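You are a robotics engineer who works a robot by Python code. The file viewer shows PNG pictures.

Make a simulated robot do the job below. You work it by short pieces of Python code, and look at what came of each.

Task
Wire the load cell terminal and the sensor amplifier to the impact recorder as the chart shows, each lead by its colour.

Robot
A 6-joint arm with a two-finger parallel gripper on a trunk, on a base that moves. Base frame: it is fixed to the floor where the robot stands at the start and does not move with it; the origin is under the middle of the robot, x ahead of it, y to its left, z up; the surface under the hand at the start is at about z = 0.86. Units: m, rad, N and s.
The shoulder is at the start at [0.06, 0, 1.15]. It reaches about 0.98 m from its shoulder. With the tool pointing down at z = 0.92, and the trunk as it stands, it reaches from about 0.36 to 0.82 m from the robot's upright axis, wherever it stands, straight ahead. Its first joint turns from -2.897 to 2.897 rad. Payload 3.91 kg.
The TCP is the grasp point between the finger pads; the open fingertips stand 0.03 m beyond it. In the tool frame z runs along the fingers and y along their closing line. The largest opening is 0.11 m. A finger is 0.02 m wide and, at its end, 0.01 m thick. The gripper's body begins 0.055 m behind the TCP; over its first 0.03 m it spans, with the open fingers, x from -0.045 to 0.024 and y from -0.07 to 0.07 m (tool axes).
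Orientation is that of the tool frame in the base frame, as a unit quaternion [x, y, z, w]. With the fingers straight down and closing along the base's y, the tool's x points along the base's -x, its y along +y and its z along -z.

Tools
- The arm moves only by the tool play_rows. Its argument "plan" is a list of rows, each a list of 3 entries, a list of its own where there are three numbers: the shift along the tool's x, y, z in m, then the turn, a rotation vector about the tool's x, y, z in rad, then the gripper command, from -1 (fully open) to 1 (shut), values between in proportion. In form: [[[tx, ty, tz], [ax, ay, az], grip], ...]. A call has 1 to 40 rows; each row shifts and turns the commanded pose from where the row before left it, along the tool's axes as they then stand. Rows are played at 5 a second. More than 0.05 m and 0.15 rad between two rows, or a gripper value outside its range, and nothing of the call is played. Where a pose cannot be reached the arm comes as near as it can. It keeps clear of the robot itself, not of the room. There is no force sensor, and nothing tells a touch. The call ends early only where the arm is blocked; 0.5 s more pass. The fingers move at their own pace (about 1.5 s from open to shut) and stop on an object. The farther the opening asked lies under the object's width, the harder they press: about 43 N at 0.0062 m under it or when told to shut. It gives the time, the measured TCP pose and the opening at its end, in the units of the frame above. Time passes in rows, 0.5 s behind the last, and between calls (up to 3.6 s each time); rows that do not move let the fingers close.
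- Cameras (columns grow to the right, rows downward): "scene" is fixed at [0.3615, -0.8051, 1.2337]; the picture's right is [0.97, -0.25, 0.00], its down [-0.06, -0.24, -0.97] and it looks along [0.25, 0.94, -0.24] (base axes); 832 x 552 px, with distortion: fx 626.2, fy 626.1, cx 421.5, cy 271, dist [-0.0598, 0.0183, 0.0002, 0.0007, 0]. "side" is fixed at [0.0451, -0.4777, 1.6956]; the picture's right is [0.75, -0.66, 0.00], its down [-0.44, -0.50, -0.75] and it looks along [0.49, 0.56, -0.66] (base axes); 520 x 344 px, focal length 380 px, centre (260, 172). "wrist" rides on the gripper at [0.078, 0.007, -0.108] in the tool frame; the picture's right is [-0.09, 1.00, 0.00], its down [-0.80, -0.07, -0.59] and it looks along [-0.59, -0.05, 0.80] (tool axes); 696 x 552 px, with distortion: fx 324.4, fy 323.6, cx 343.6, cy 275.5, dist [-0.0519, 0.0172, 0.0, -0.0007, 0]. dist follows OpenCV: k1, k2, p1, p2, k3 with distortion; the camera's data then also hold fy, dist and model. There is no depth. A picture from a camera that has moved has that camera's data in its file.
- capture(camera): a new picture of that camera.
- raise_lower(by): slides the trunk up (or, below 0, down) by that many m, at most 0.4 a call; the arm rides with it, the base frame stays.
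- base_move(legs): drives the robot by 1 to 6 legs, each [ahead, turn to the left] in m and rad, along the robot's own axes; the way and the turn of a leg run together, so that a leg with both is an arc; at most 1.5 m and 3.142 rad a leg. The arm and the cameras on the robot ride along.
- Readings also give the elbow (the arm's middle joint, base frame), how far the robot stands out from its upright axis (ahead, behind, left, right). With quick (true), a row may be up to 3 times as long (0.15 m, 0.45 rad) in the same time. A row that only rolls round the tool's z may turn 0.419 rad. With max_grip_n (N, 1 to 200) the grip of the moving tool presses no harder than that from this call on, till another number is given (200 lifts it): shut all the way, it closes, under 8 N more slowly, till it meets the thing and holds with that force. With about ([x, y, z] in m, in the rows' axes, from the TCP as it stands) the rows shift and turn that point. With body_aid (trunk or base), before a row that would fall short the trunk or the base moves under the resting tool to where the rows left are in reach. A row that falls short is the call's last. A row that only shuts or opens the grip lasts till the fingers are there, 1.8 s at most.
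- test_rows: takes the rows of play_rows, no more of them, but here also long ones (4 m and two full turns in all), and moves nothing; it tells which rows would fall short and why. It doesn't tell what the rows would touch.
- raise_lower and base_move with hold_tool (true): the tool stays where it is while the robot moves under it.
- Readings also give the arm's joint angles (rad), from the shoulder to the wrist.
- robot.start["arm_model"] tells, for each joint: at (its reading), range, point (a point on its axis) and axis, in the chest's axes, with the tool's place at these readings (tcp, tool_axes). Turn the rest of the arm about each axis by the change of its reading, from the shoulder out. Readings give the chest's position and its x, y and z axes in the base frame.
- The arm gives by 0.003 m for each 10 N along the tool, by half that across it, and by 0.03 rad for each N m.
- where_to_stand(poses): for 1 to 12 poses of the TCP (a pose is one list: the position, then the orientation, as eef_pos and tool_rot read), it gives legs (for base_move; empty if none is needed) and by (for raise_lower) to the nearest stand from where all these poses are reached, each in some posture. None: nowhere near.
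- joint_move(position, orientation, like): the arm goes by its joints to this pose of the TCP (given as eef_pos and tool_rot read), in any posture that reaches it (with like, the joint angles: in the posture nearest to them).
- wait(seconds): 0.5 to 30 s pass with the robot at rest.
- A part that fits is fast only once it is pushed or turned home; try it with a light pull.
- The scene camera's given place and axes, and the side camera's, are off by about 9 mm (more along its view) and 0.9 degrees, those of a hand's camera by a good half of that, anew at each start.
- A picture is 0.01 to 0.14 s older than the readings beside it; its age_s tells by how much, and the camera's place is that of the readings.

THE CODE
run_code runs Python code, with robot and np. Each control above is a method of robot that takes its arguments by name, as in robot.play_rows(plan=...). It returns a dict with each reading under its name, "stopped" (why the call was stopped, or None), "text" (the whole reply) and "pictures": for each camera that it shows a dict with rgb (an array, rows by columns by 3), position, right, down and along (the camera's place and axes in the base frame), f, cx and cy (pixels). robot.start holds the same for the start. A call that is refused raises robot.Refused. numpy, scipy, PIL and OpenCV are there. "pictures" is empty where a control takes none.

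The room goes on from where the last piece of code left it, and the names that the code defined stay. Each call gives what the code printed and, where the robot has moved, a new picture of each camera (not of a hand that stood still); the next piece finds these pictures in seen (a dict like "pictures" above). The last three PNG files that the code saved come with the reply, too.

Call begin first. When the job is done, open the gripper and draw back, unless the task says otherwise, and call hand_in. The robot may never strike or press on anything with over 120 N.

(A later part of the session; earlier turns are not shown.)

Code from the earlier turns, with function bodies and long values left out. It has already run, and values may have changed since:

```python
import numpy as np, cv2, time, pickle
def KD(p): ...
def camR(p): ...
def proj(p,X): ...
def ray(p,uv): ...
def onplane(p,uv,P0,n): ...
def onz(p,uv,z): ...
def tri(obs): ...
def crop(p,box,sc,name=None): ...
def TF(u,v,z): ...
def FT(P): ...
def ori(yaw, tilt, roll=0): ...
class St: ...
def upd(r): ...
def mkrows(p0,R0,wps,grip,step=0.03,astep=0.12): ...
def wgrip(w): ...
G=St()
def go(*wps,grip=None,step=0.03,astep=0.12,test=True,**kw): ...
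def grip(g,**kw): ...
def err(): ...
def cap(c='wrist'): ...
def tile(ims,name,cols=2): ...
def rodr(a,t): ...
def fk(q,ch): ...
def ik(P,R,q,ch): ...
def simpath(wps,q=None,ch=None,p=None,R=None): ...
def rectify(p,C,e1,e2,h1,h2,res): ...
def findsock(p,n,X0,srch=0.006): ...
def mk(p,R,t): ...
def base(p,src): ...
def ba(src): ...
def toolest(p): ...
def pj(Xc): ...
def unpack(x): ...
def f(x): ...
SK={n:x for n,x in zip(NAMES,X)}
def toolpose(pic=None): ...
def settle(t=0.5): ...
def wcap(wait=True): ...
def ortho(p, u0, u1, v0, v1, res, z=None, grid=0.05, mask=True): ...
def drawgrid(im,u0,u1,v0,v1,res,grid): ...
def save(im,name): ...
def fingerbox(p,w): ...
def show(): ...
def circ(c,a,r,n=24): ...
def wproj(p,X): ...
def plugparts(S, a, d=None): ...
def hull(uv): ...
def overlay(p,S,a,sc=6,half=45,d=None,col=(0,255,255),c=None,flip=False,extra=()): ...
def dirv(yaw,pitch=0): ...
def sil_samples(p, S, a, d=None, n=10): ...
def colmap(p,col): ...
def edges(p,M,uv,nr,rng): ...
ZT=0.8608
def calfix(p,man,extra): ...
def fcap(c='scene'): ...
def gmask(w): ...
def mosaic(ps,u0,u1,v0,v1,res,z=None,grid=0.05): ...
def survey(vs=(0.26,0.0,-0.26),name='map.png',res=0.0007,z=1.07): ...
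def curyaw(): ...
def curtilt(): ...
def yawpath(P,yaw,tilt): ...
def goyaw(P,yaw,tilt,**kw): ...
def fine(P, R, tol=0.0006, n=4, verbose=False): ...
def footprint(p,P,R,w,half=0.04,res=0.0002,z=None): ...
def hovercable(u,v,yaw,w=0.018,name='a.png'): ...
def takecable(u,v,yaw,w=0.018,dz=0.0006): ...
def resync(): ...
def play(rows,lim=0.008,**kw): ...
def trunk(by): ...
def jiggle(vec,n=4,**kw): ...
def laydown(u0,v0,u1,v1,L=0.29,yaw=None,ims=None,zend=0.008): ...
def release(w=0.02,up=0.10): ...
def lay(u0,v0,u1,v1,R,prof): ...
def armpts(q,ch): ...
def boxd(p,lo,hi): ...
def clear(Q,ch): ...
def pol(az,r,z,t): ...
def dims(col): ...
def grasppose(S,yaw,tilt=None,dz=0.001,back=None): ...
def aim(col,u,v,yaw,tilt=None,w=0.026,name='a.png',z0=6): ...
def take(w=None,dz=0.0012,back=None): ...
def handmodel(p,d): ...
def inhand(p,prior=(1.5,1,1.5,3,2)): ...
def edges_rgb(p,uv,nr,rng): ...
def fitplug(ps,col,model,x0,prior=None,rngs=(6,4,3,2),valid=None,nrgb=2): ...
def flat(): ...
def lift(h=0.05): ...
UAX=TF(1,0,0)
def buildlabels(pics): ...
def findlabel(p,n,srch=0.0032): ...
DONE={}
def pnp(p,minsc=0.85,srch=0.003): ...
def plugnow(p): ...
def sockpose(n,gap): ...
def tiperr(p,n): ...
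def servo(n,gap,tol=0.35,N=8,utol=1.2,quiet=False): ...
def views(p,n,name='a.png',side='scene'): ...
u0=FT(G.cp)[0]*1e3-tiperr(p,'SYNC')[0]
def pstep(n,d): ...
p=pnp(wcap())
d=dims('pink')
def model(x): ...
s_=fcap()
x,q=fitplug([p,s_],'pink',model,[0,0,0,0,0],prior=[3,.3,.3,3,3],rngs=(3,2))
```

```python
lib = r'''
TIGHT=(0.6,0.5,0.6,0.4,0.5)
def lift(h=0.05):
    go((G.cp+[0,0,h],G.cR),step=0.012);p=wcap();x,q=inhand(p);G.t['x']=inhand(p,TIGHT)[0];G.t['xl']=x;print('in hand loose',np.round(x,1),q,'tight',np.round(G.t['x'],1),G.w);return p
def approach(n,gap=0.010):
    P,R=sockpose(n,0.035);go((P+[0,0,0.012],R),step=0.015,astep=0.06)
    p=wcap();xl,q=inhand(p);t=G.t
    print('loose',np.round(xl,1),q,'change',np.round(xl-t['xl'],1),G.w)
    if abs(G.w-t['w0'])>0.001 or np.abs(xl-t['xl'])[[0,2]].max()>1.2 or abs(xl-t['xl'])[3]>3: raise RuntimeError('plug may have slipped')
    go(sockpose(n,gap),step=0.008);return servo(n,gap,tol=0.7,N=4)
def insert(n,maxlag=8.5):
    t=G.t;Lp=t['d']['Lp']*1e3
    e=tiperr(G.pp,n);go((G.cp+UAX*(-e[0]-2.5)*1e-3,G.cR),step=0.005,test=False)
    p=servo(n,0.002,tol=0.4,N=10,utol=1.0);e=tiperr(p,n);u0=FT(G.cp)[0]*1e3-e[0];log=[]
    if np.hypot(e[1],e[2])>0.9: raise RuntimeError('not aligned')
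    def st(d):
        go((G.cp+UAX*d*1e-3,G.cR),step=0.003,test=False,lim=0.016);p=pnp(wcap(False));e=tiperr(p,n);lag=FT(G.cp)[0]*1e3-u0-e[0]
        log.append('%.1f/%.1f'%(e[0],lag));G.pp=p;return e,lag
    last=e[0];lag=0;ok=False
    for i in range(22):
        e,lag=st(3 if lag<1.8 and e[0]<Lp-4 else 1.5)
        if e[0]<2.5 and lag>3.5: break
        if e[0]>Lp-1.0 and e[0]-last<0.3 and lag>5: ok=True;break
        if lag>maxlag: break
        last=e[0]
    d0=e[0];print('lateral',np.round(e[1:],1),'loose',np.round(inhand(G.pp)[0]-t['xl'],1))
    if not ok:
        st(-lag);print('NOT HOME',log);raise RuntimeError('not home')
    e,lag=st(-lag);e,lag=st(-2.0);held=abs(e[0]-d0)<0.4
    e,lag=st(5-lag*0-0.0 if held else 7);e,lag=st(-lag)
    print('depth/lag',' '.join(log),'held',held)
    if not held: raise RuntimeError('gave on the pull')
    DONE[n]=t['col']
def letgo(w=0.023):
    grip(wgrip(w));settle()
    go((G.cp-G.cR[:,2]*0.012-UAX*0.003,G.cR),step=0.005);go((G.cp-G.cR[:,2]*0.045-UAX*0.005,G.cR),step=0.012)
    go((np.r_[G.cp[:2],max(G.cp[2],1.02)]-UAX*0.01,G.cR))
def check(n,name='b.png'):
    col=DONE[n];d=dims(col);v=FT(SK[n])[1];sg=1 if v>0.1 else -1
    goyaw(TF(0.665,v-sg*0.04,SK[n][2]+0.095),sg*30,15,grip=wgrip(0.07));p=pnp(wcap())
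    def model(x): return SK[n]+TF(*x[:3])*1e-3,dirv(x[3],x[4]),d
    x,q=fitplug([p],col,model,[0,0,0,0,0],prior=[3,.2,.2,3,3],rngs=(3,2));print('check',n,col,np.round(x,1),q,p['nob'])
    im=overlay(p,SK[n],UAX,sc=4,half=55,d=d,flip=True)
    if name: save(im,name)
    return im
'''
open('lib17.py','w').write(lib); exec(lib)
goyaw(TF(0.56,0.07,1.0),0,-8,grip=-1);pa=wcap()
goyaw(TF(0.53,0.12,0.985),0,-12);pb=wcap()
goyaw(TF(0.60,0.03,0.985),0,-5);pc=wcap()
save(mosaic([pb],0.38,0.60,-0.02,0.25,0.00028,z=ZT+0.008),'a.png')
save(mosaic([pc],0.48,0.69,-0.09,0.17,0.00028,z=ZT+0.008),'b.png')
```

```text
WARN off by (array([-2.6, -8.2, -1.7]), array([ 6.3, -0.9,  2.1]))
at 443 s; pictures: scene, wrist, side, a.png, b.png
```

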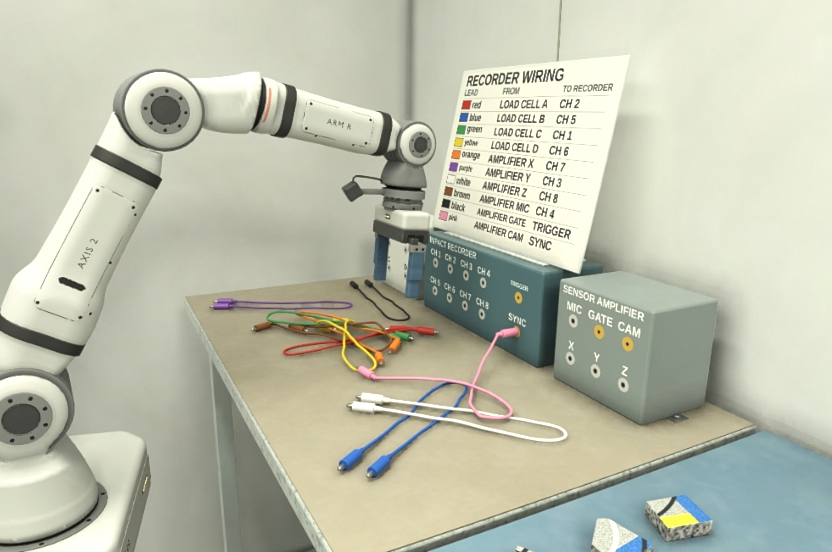

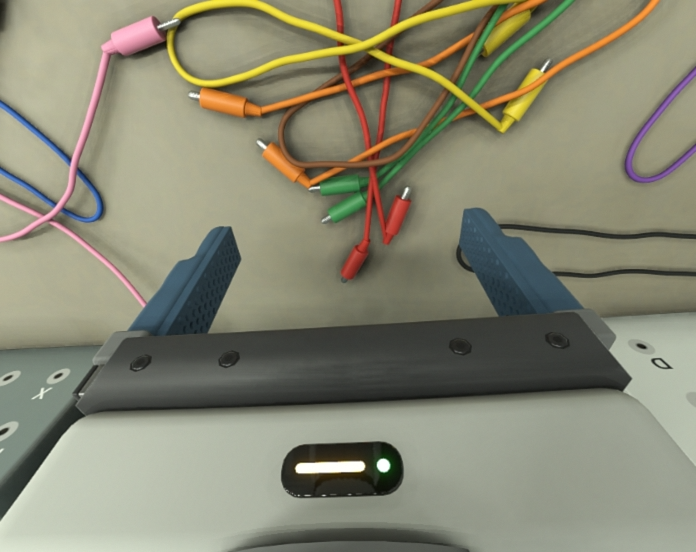

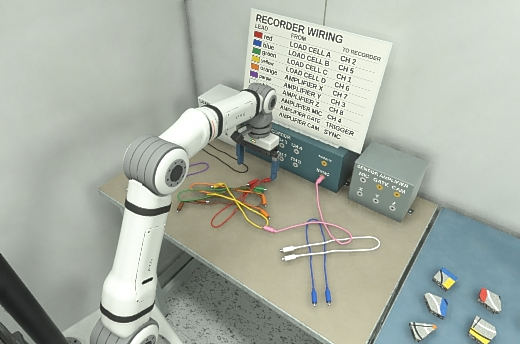

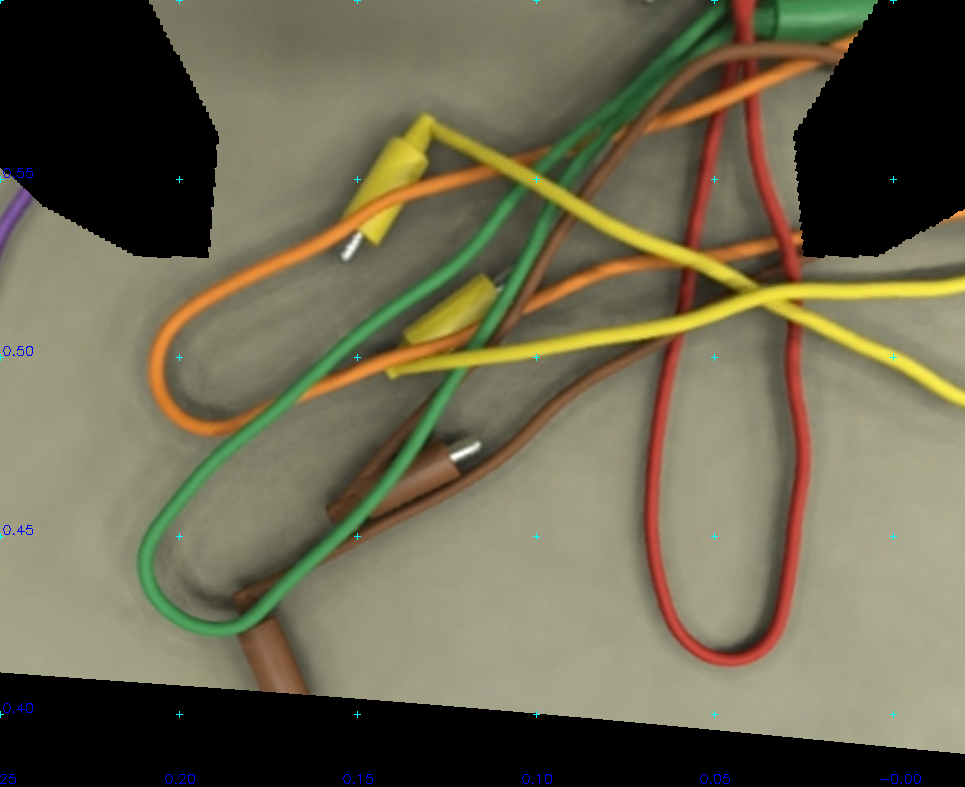

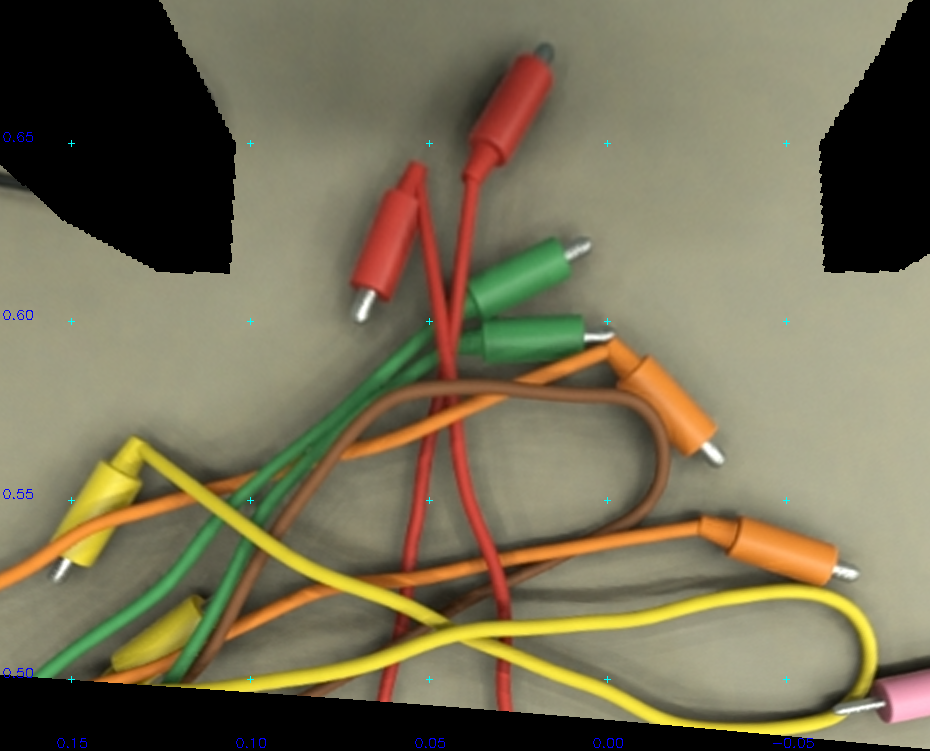

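```python
settle();G.cp=toolpose()[0]
aim('white',0.437,-0.181,140,w=0.021)
print(G.q)
```

```text
white fit [ 438.5 -182.6    5.8  140.6    1.6] (0.17, 57, 80)
[ 0.253  0.407  0.     1.588  0.099  1.667 -2.96 ]
at 451 s; pictures: scene, wrist, side, a.png
```

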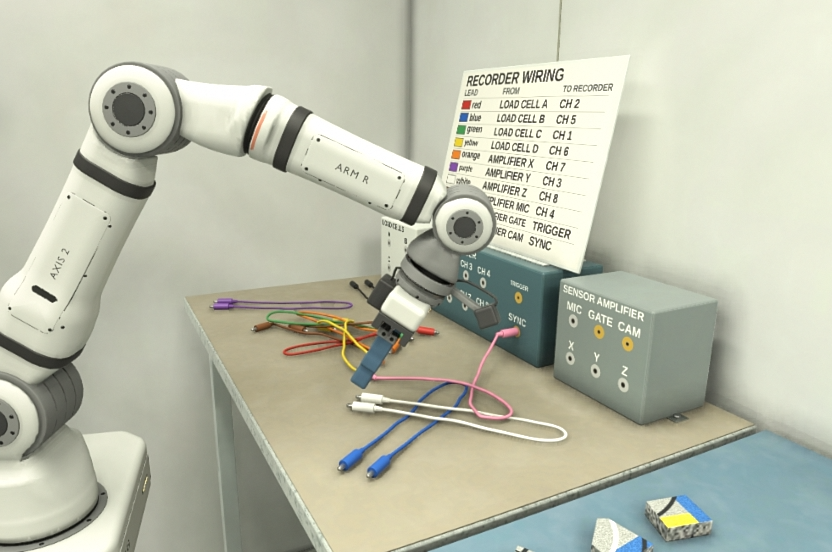

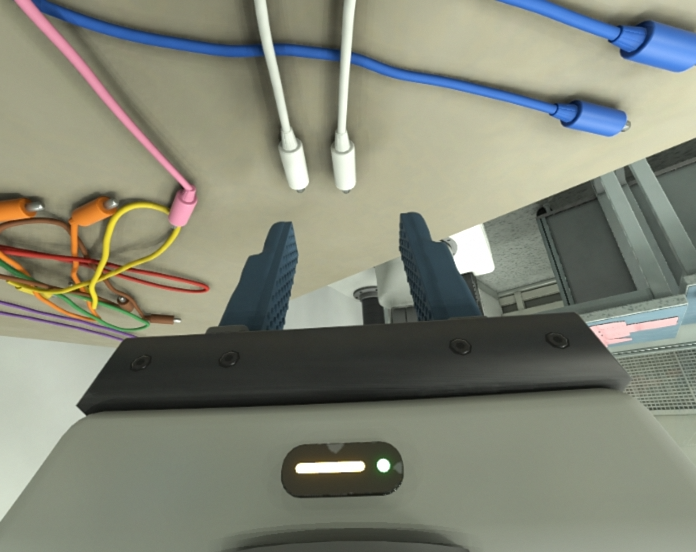

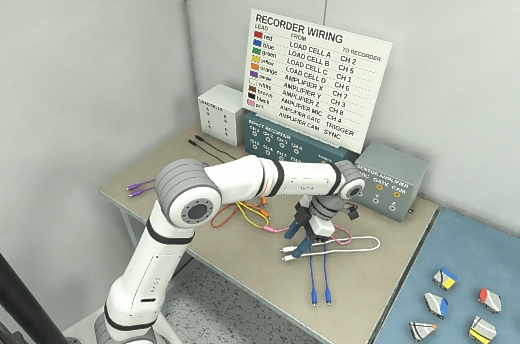

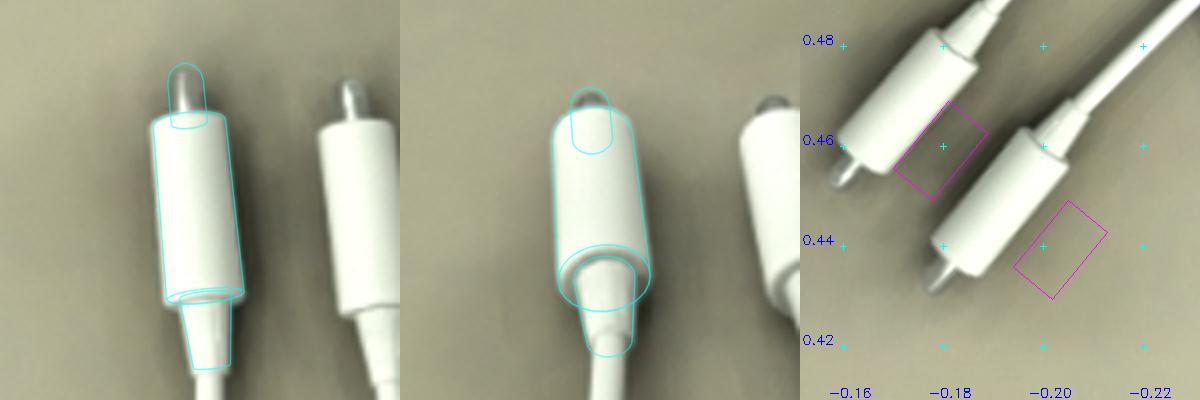

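```python
flat();take(w=0.018);lift(0.05)
goyaw(TF(0.47,-0.28,1.0),70,30,step=0.02,astep=0.1)
goyaw(TF(0.58,-0.345,1.0),0,30,step=0.02,astep=0.1)
p=approach('Z');views(p,'Z')
```

```text
flat [ 438.7 -182.7    6.   140.6] (0.24, 59, 80)
pos err [-0.2 -0.1  0.3] width 0.0107 in hand [-12.1   0.   37. ] 30.2
in hand loose [-12.4   0.2  36.8  27.6  -0.5] (0.33, 28, 40) tight [-12.3   0.2  36.9  30.2  -0.1] 0.0107
loose [-11.9   0.1  36.7  27.6  -0.4] (0.24, 29, 40) change [ 0.5 -0.1 -0.   0.   0. ] 0.0107
servo Z it 1 tip [-9.15 -0.08  0.53] axis deg [-0.2 -0.4] marks 5 0.07
at 475 s; pictures: scene, wrist, side, a.png
```

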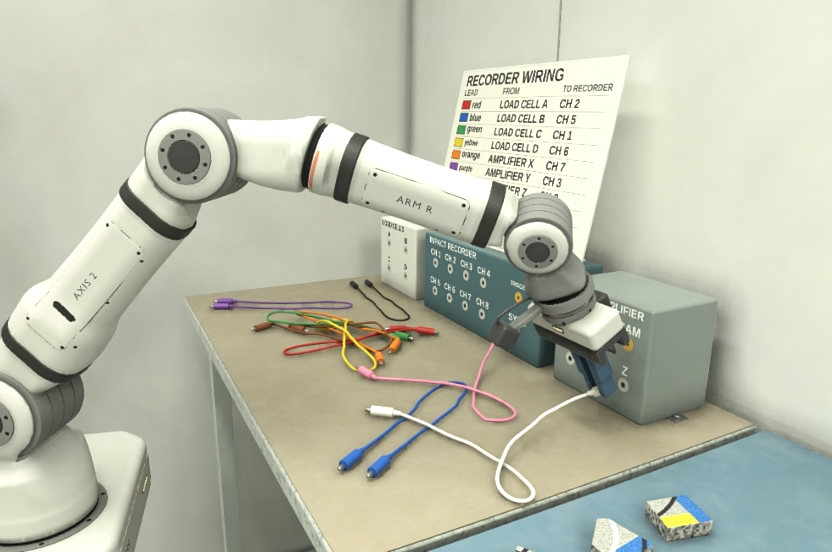

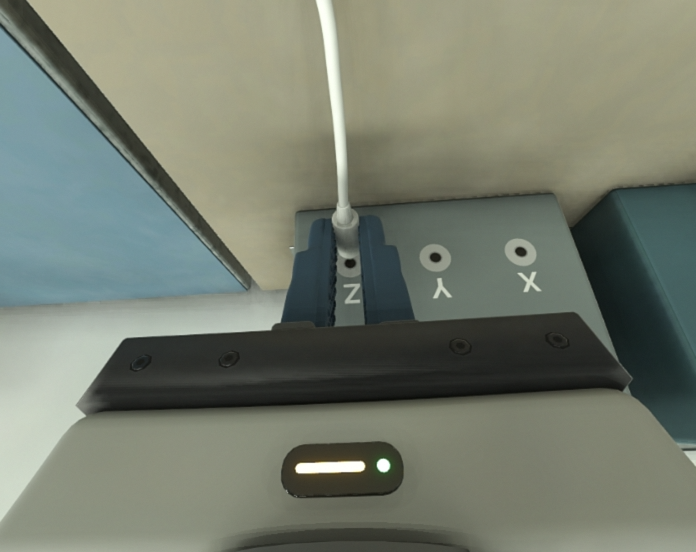

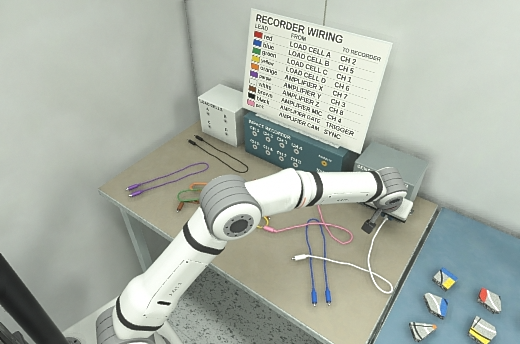

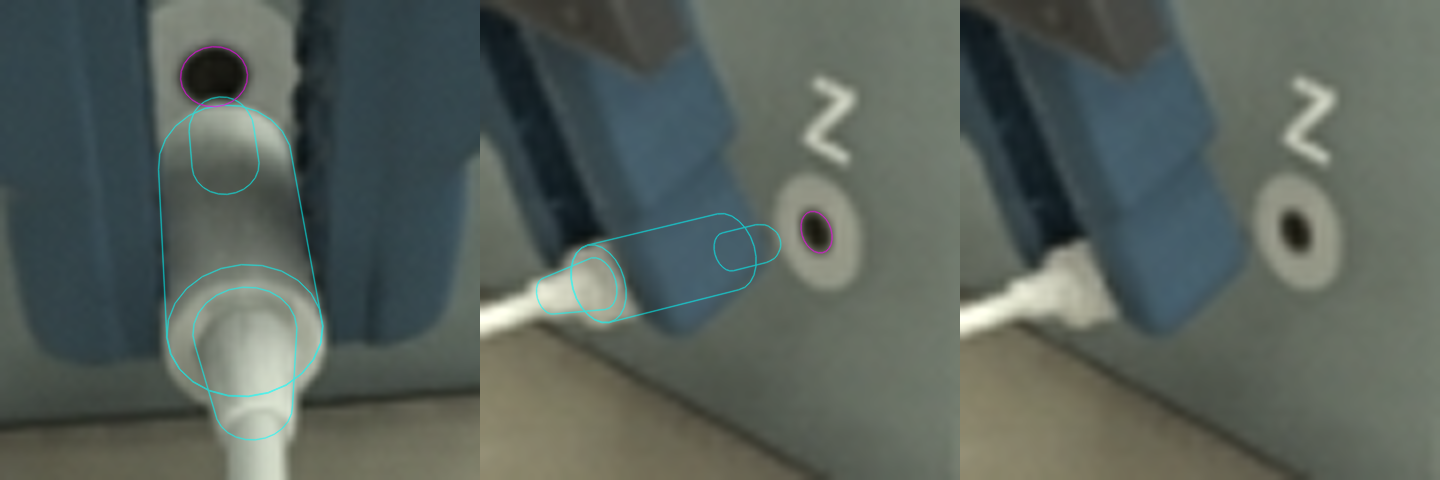

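```python
insert('Z');letgo();check('Z');
```

```text
servo Z it 3 tip [-1.98 -0.23  0.13] axis deg [-0.2 -0.4] marks 5 0.07
lateral [-0.3 -0.1] loose [0.6 0.  0.2 0.6 0.3]
depth/lag 1.3/-0.3 3.6/0.5 5.9/1.1 6.7/3.3 8.8/2.7 10.1/2.9 11.5/3.0 11.6/4.5 11.5/6.0 11.3/0.3 11.1/-1.6 11.5/5.1 11.4/0.0 held False
Traceback (most recent call last):
  File "code58", line 2, in <module>
    insert('Z');letgo();check('Z');
    ~~~~~~^^^^^
RuntimeError: gave on the pull
at 487 s; pictures: scene, wrist, side
```

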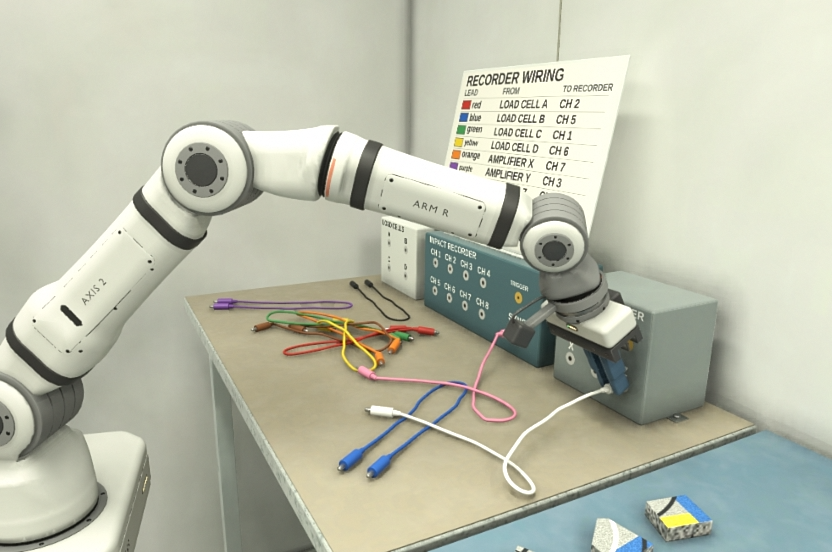

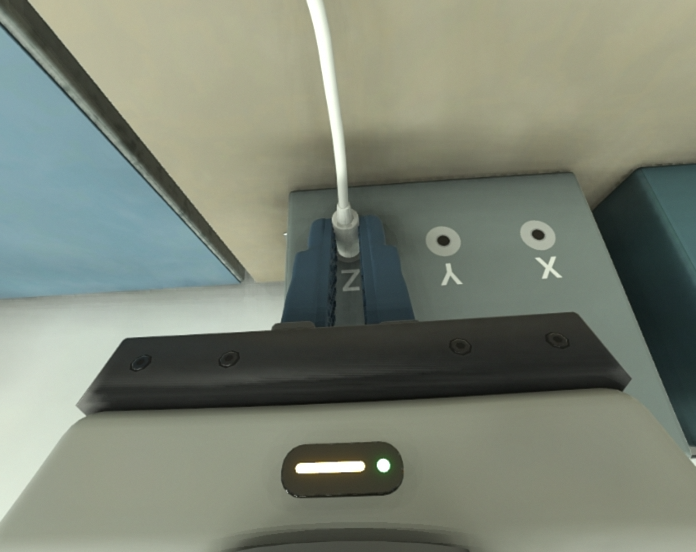

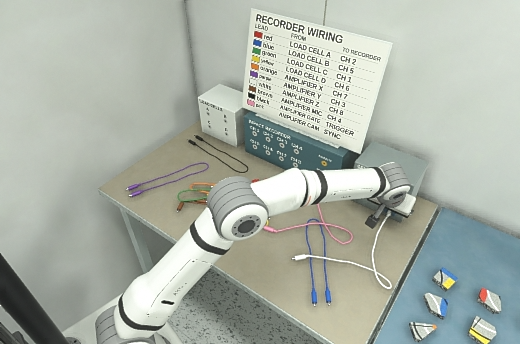

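```python
src=open('lib17.py').read().replace('held=abs(e[0]-d0)<0.4','held=abs(e[0]-d0)<0.8');open('lib17.py','w').write(src);exec(src)
DONE['Z']='white';letgo();check('Z');
survey(vs=(-0.25,0.0));
```

```text
check Z white [-0.3 -0.   0.   0.9 -0.2] (0.21, 35, 40) 6
at 503 s; pictures: scene, wrist, side, b.png, map.png
```

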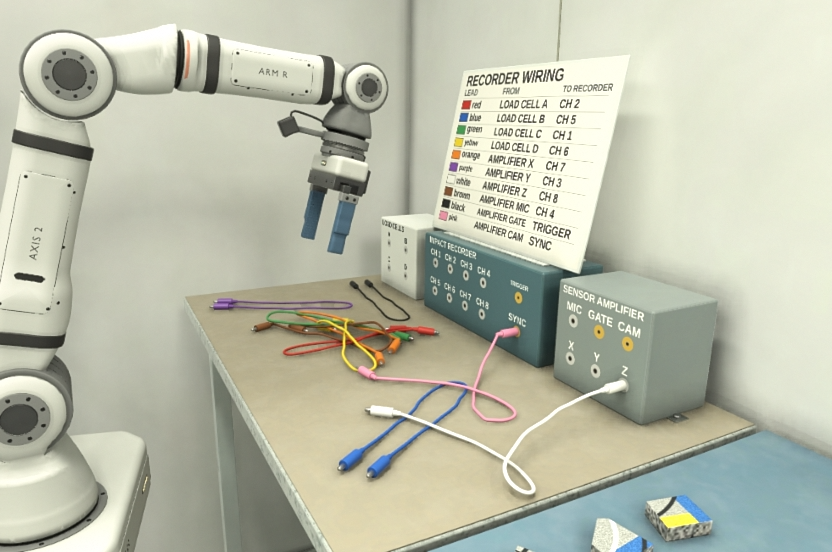

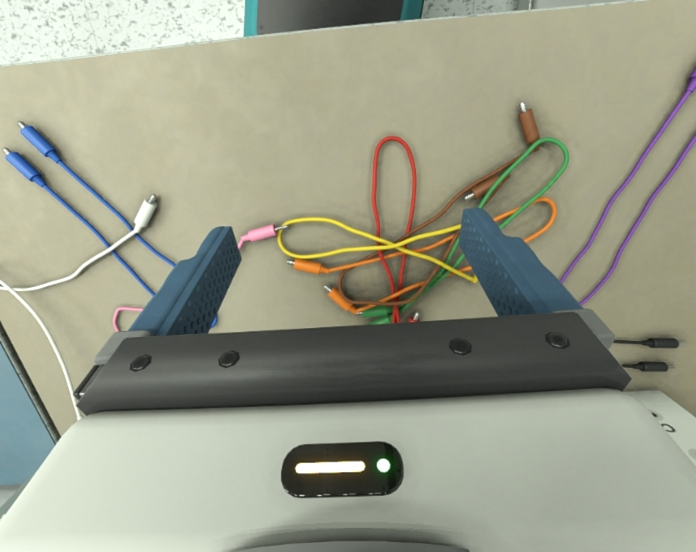

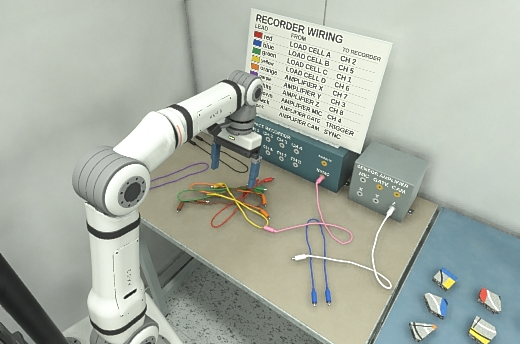

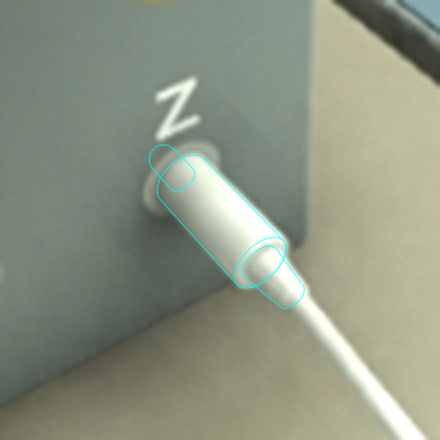

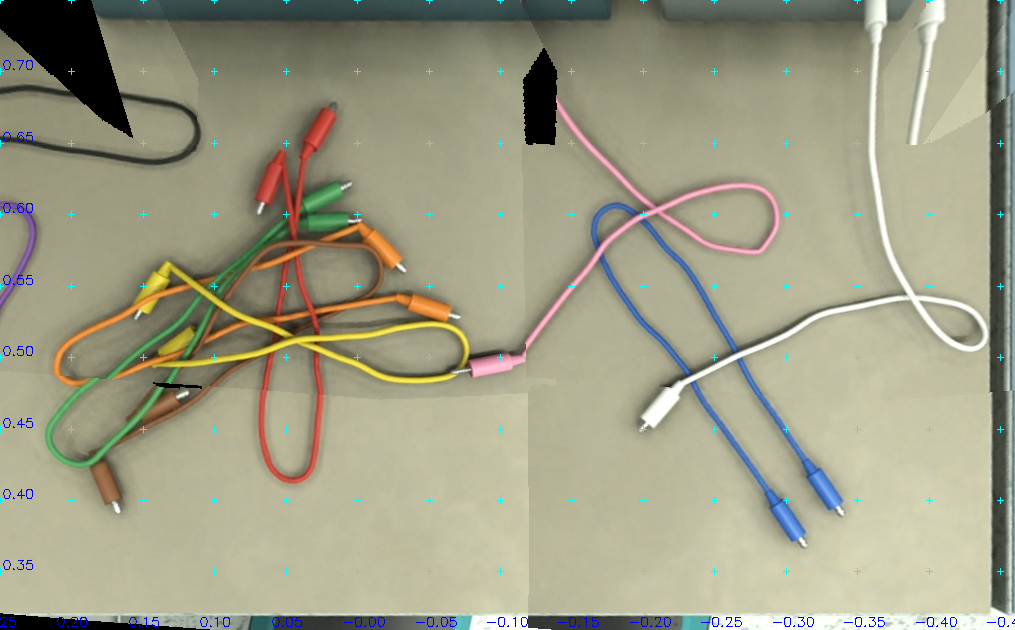

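```python
aim('pink',0.492,-0.080,100,w=0.024)
```

```text
pink fit [493.  -78.5   6.8 101.    3.3] (0.18, 64, 80)
at 510 s; pictures: scene, wrist, side, a.png
```

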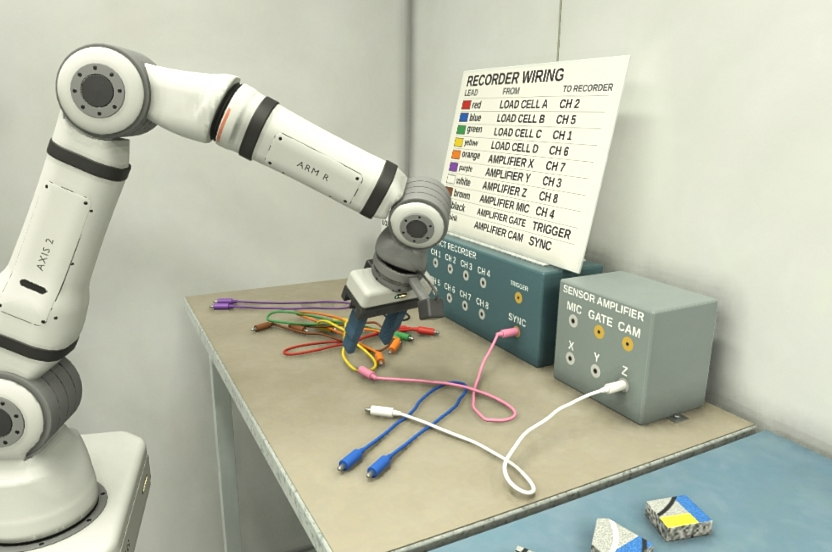

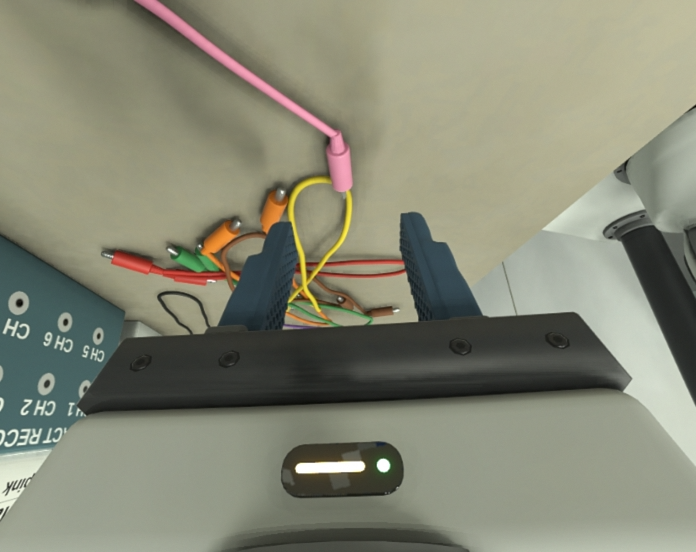

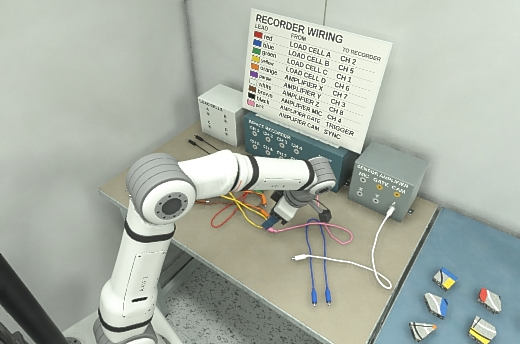

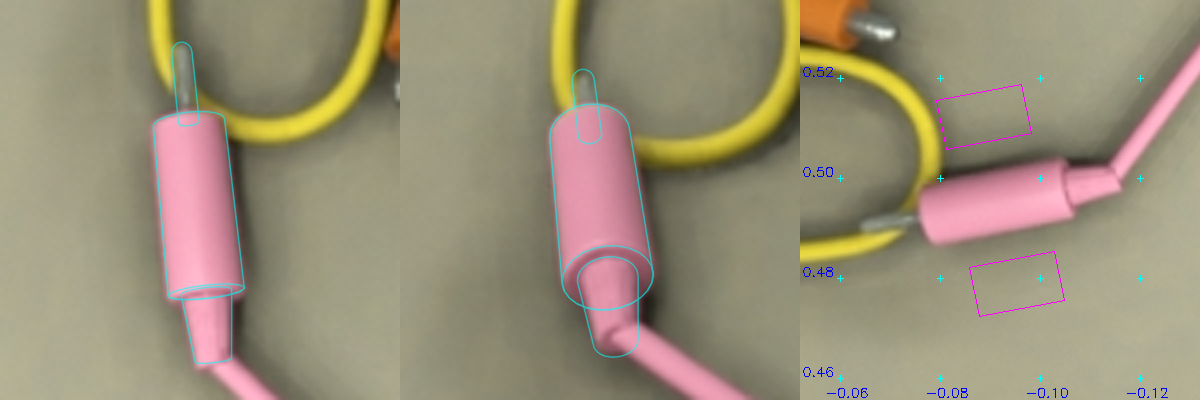

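```python
def debias():
    t=G.t;t['pitch']-=1.8;t['a']=dirv(t['yaw'],t['pitch'])
debias();take(w=0.022);lift(0.06)
goyaw(TF(0.48,-0.22,1.03),50,30,step=0.02,astep=0.1)
goyaw(TF(0.60,-0.345,1.04),0,30,step=0.02,astep=0.1)
p=approach('CAM');views(p,'CAM')
```

```text
pos err [-0.4  0.8  0.6] width 0.0109 in hand [-13.3   0.   36.3] 28.5
in hand loose [-13.    0.3  36.7  27.5  -0.3] (0.37, 20, 40) tight [-12.8   0.3  36.5  28.4  -0.2] 0.0109
loose [-12.5   0.1  36.8  28.3  -0.7] (0.27, 26, 40) change [ 0.5 -0.2  0.1  0.8 -0.4] 0.0109
servo CAM it 1 tip [-9.69  0.02  0.61] axis deg [-0.1 -0.4] marks 7 0.07
at 530 s; pictures: scene, wrist, side, a.png
```

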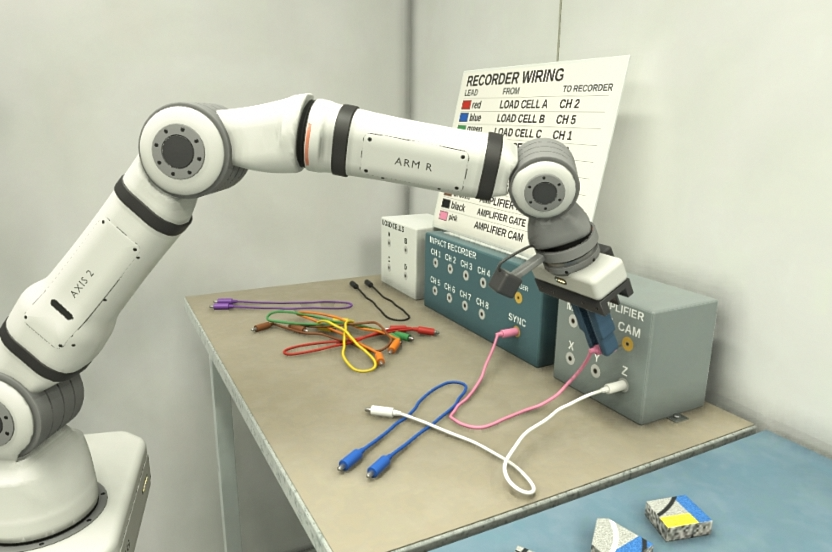

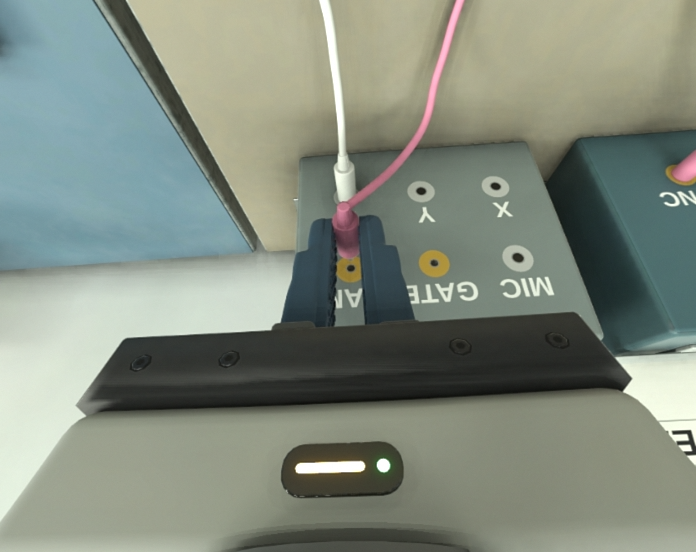

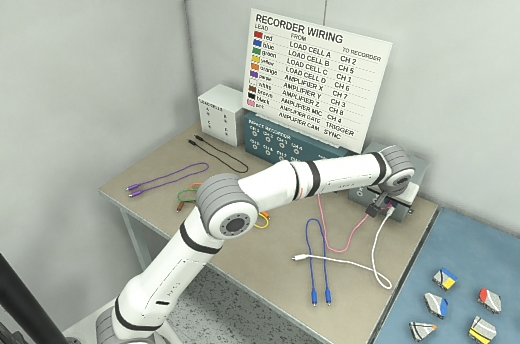

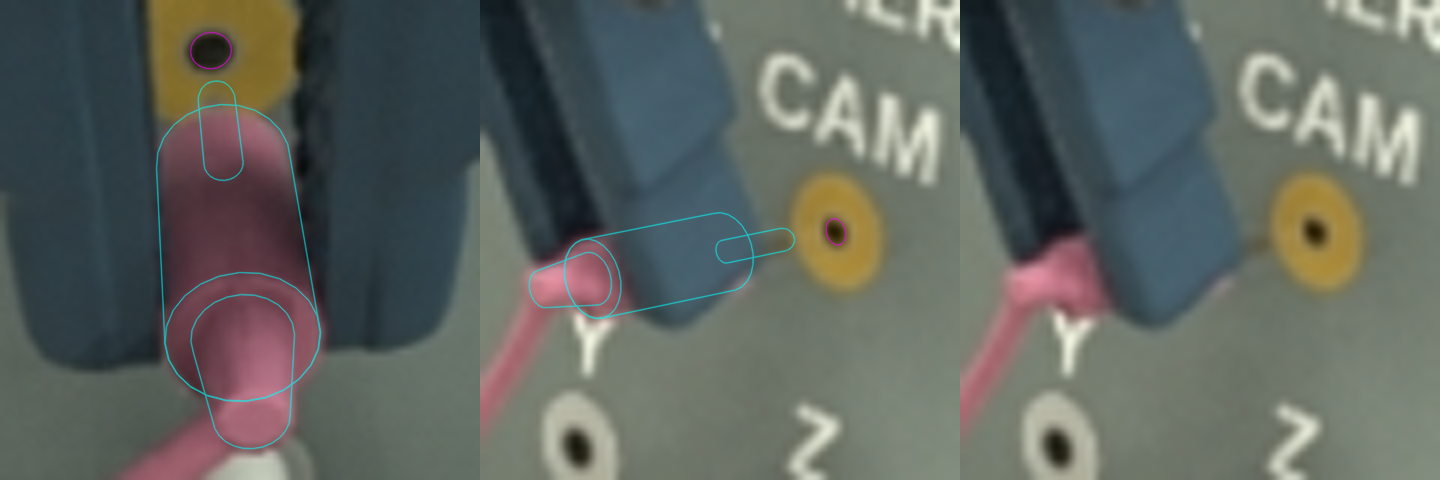

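```python
insert('CAM');letgo();check('CAM')
aim('white',0.454,-0.201,140)
```

```text
servo CAM it 9 tip [-2.9  -0.25 -0.25] axis deg [-0.1 -0.4] marks 7 0.09
lateral [-0.1  0.7] loose [ 0.3 -0.   0.1  0.6  0.1]
depth/lag 0.1/-0.0 2.6/0.5 4.1/2.0 5.1/2.5 6.4/2.7 7.5/3.1 8.4/3.7 9.2/4.4 9.9/5.2 12.0/4.6 13.3/4.8 14.2/5.4 14.3/6.8 14.1/0.2 14.0/-1.7 14.3/3.0 14.2/0.1 held True
check CAM pink [-0.4 -0.   0.   1.2 -0.4] (0.18, 30, 40) 8
white fit [ 454.5 -203.3    5.6  139.8    3.2] (0.26, 51, 80)
at 564 s; pictures: scene, wrist, side, b.png, a.png
```

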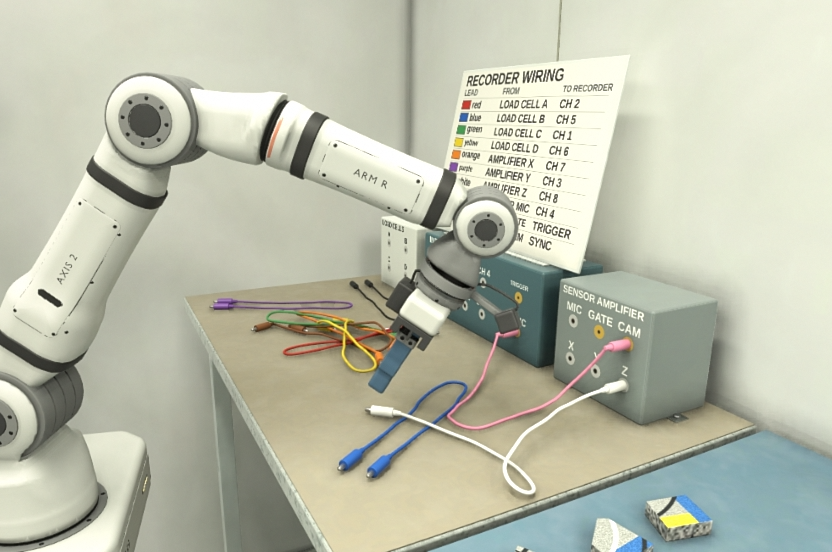

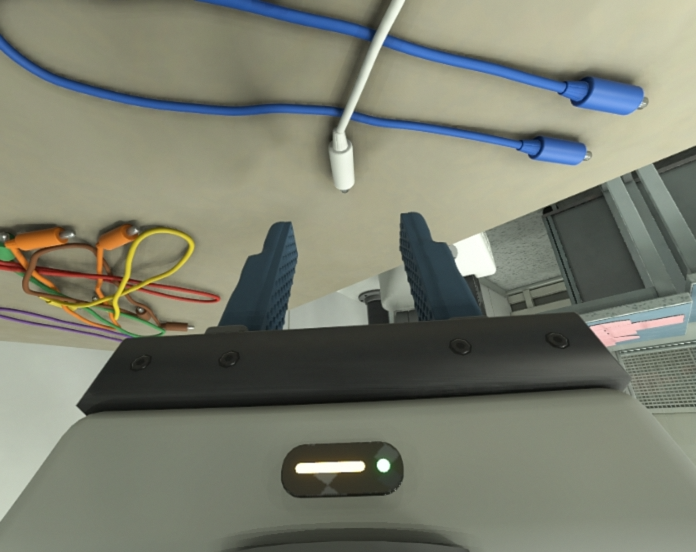

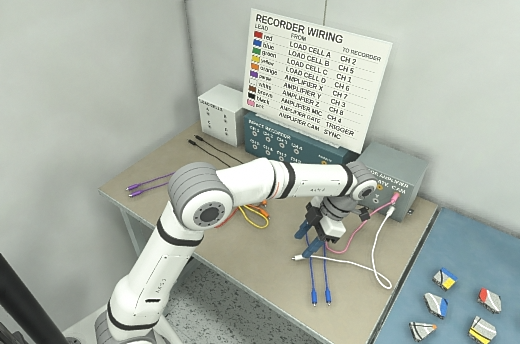

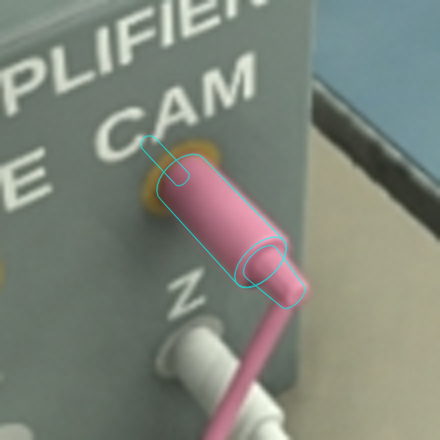

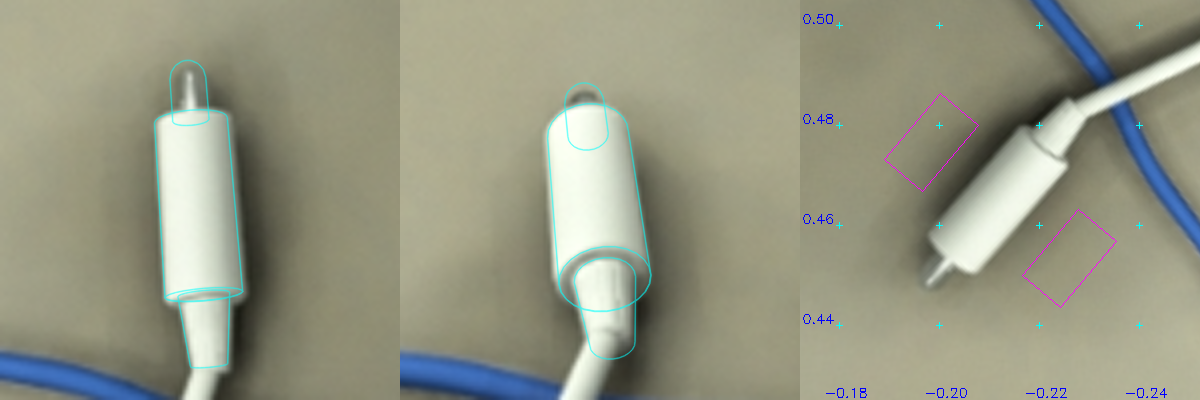

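```python
flat();take();lift(0.05)
goyaw(TF(0.52,-0.13,0.99),70,30,step=0.02,astep=0.1)
goyaw(TF(0.62,-0.05,0.98),0,30,step=0.015,astep=0.1);settle()
```

```text
flat [ 454.9 -203.5    6.   139.3] (0.32, 50, 80)
pos err [ 0.3 -0.3  0.5] width 0.0111 in hand [-11.9   0.   36.2] 30.4
in hand loose [-12.    0.2  36.3  28.9  -0.4] (0.3, 31, 40) tight [-12.    0.2  36.3  30.4  -0.1] 0.0111
at 583 s; pictures: scene, wrist, side
```

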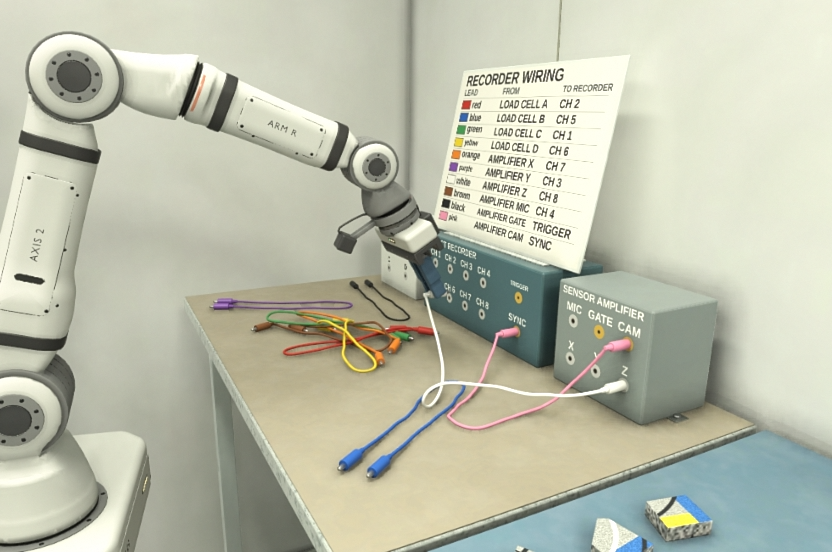

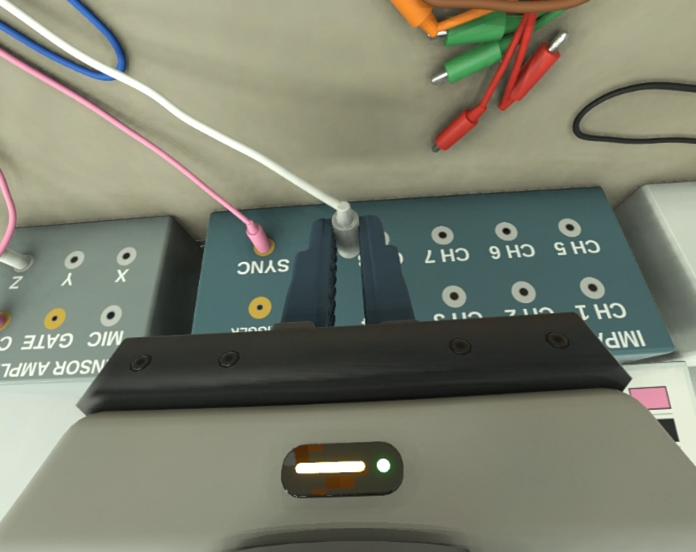

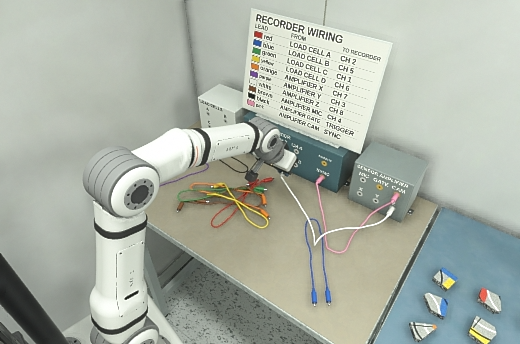

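```python
p=approach('CH8');views(p,'CH8')
insert('CH8');letgo();check('CH8');
```

```text
loose [-11.8   0.2  36.1  28.7   0. ] (0.26, 31, 40) change [ 0.3  0.  -0.2 -0.3  0.5] 0.0111
servo CH8 it 2 tip [-10.12  -0.66   0.14] axis deg [ 0.4 -0.6] marks 7 0.08
servo CH8 it 1 tip [-1.48  0.1  -0.33] axis deg [ 0.4 -0.6] marks 7 0.09
lateral [-0.3 -0. ] loose [ 0.4  0.1 -0.3 -0.3  0.5]
depth/lag 0.6/1.0 3.0/1.5 5.4/2.2 5.6/3.4 6.3/4.2 6.8/5.3 9.4/4.1 10.8/4.2 10.8/5.7 10.9/-0.0 10.9/-2.1 10.8/3.0 10.9/-0.0 held True
check CH8 white [-0.4 -0.   0.   1.3 -0.3] (0.28, 34, 40) 10
at 604 s; pictures: scene, wrist, side, a.png, b.png
```

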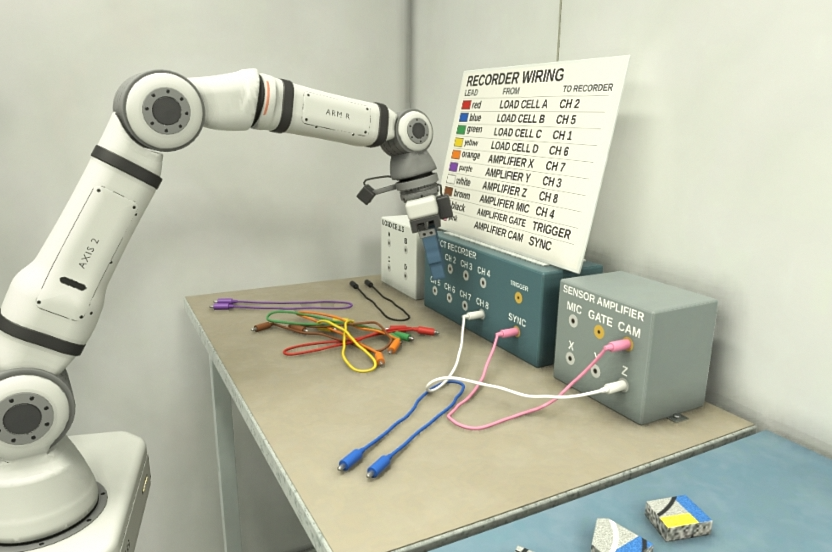

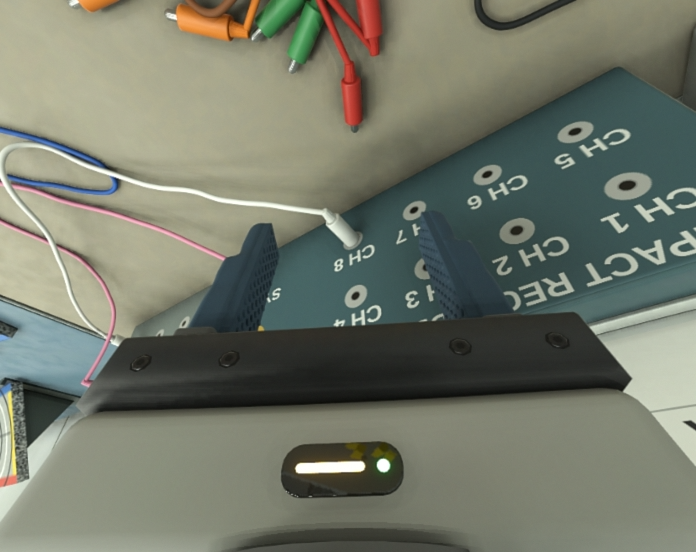

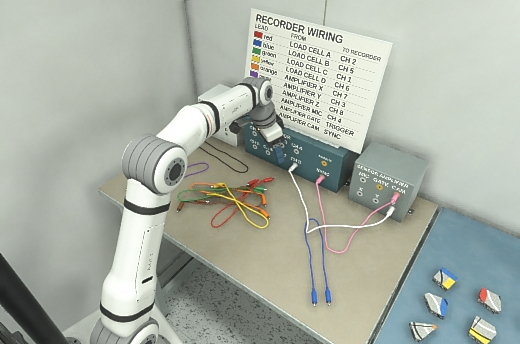

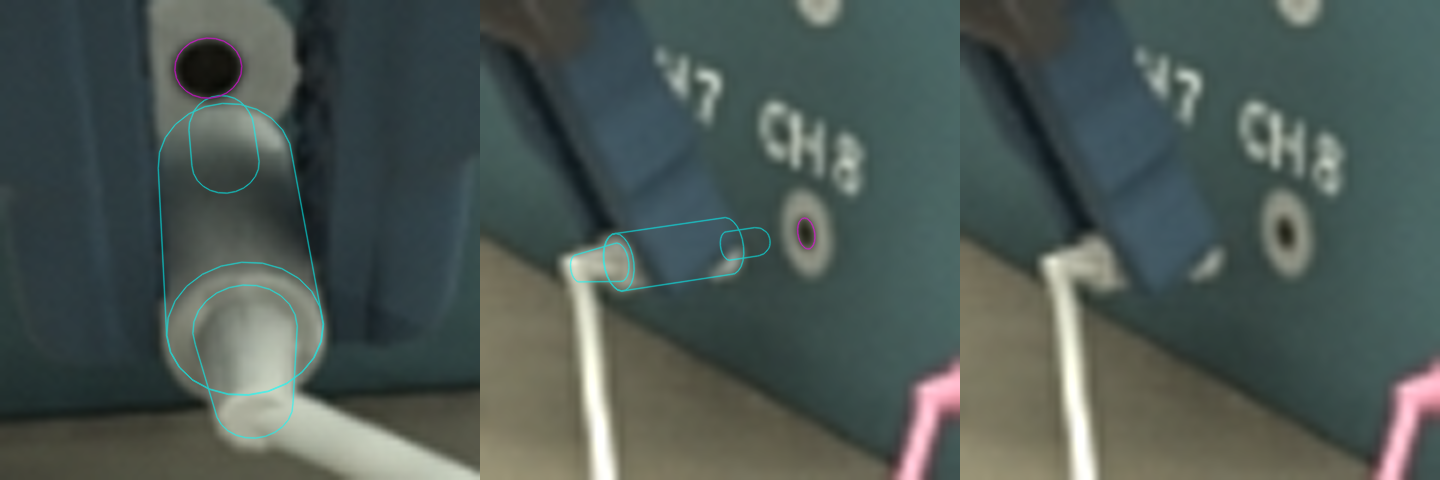

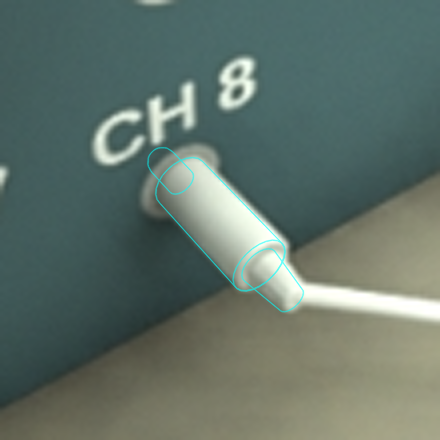

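```python
def aim2(col,u,v,yaw,hyaw,tilt=30,w=0.028,name='a.png',z0=6,hov=0.04):
    # like aim, but the hand's yaw (hyaw) differs from the plug's
    if G.cp[2]<0.99: go((np.r_[G.cp[:2],1.0],G.cR))
    S=TF(u,v,ZT+0.006);C=S-dirv(yaw)*0.0135
    goyaw(C+[0,0,max(G.cp[2]-C[2],0.16)]-dirv(hyaw)*0.01,hyaw,5,grip=wgrip(0.05));go((C+[0,0,0.10]-dirv(hyaw)*0.01,ori(hyaw,10)));p1=wcap()
    d=dims(col)
    def model(x): return TF(x[0]*1e-3,x[1]*1e-3,ZT+x[2]*1e-3),dirv(x[3],x[4]),d
    x,q=fitplug([p1],col,model,[u*1e3,v*1e3,z0,yaw,0],prior=[10,10,0.3,20,1],rngs=(9,6,4,3,2))
    def virt(x): return model(x)[0]-dirv(x[3])*0.016+dirv(hyaw)*0.016
    P,R=grasppose(virt(x),hyaw,tilt);go((P+[0,0,hov],R),grip=wgrip(0.045));p2=wcap()
    x,q=fitplug([p1,p2],col,model,[x[0],x[1],z0,x[3],0],prior=[10,10,3,20,8],rngs=(5,3,2,2))
    G.t=dict(col=col,S=virt(x),a=dirv(hyaw),yaw=hyaw,pitch=0,d=d,tilt=tilt,w=w,p1=p1,p2=p2)
    print(col,'fit',np.round(x,1),q)
    P,R=grasppose(G.t['S'],hyaw,tilt)
    if name: tile([overlay(p,*model(x)[:2],sc=4,half=50,d=d,flip=True) for p in(p1,p2)]+[footprint(p1,P,R,w,z=ZT+0.005)[:400,:400]],name,3)
aim2('black',0.6637,0.378,83.5,57)
```

```text
black fit [664.  377.3   6.4  84.9  -0.5] (0.14, 68, 80)
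at 611 s; pictures: scene, wrist, side, a.png
```

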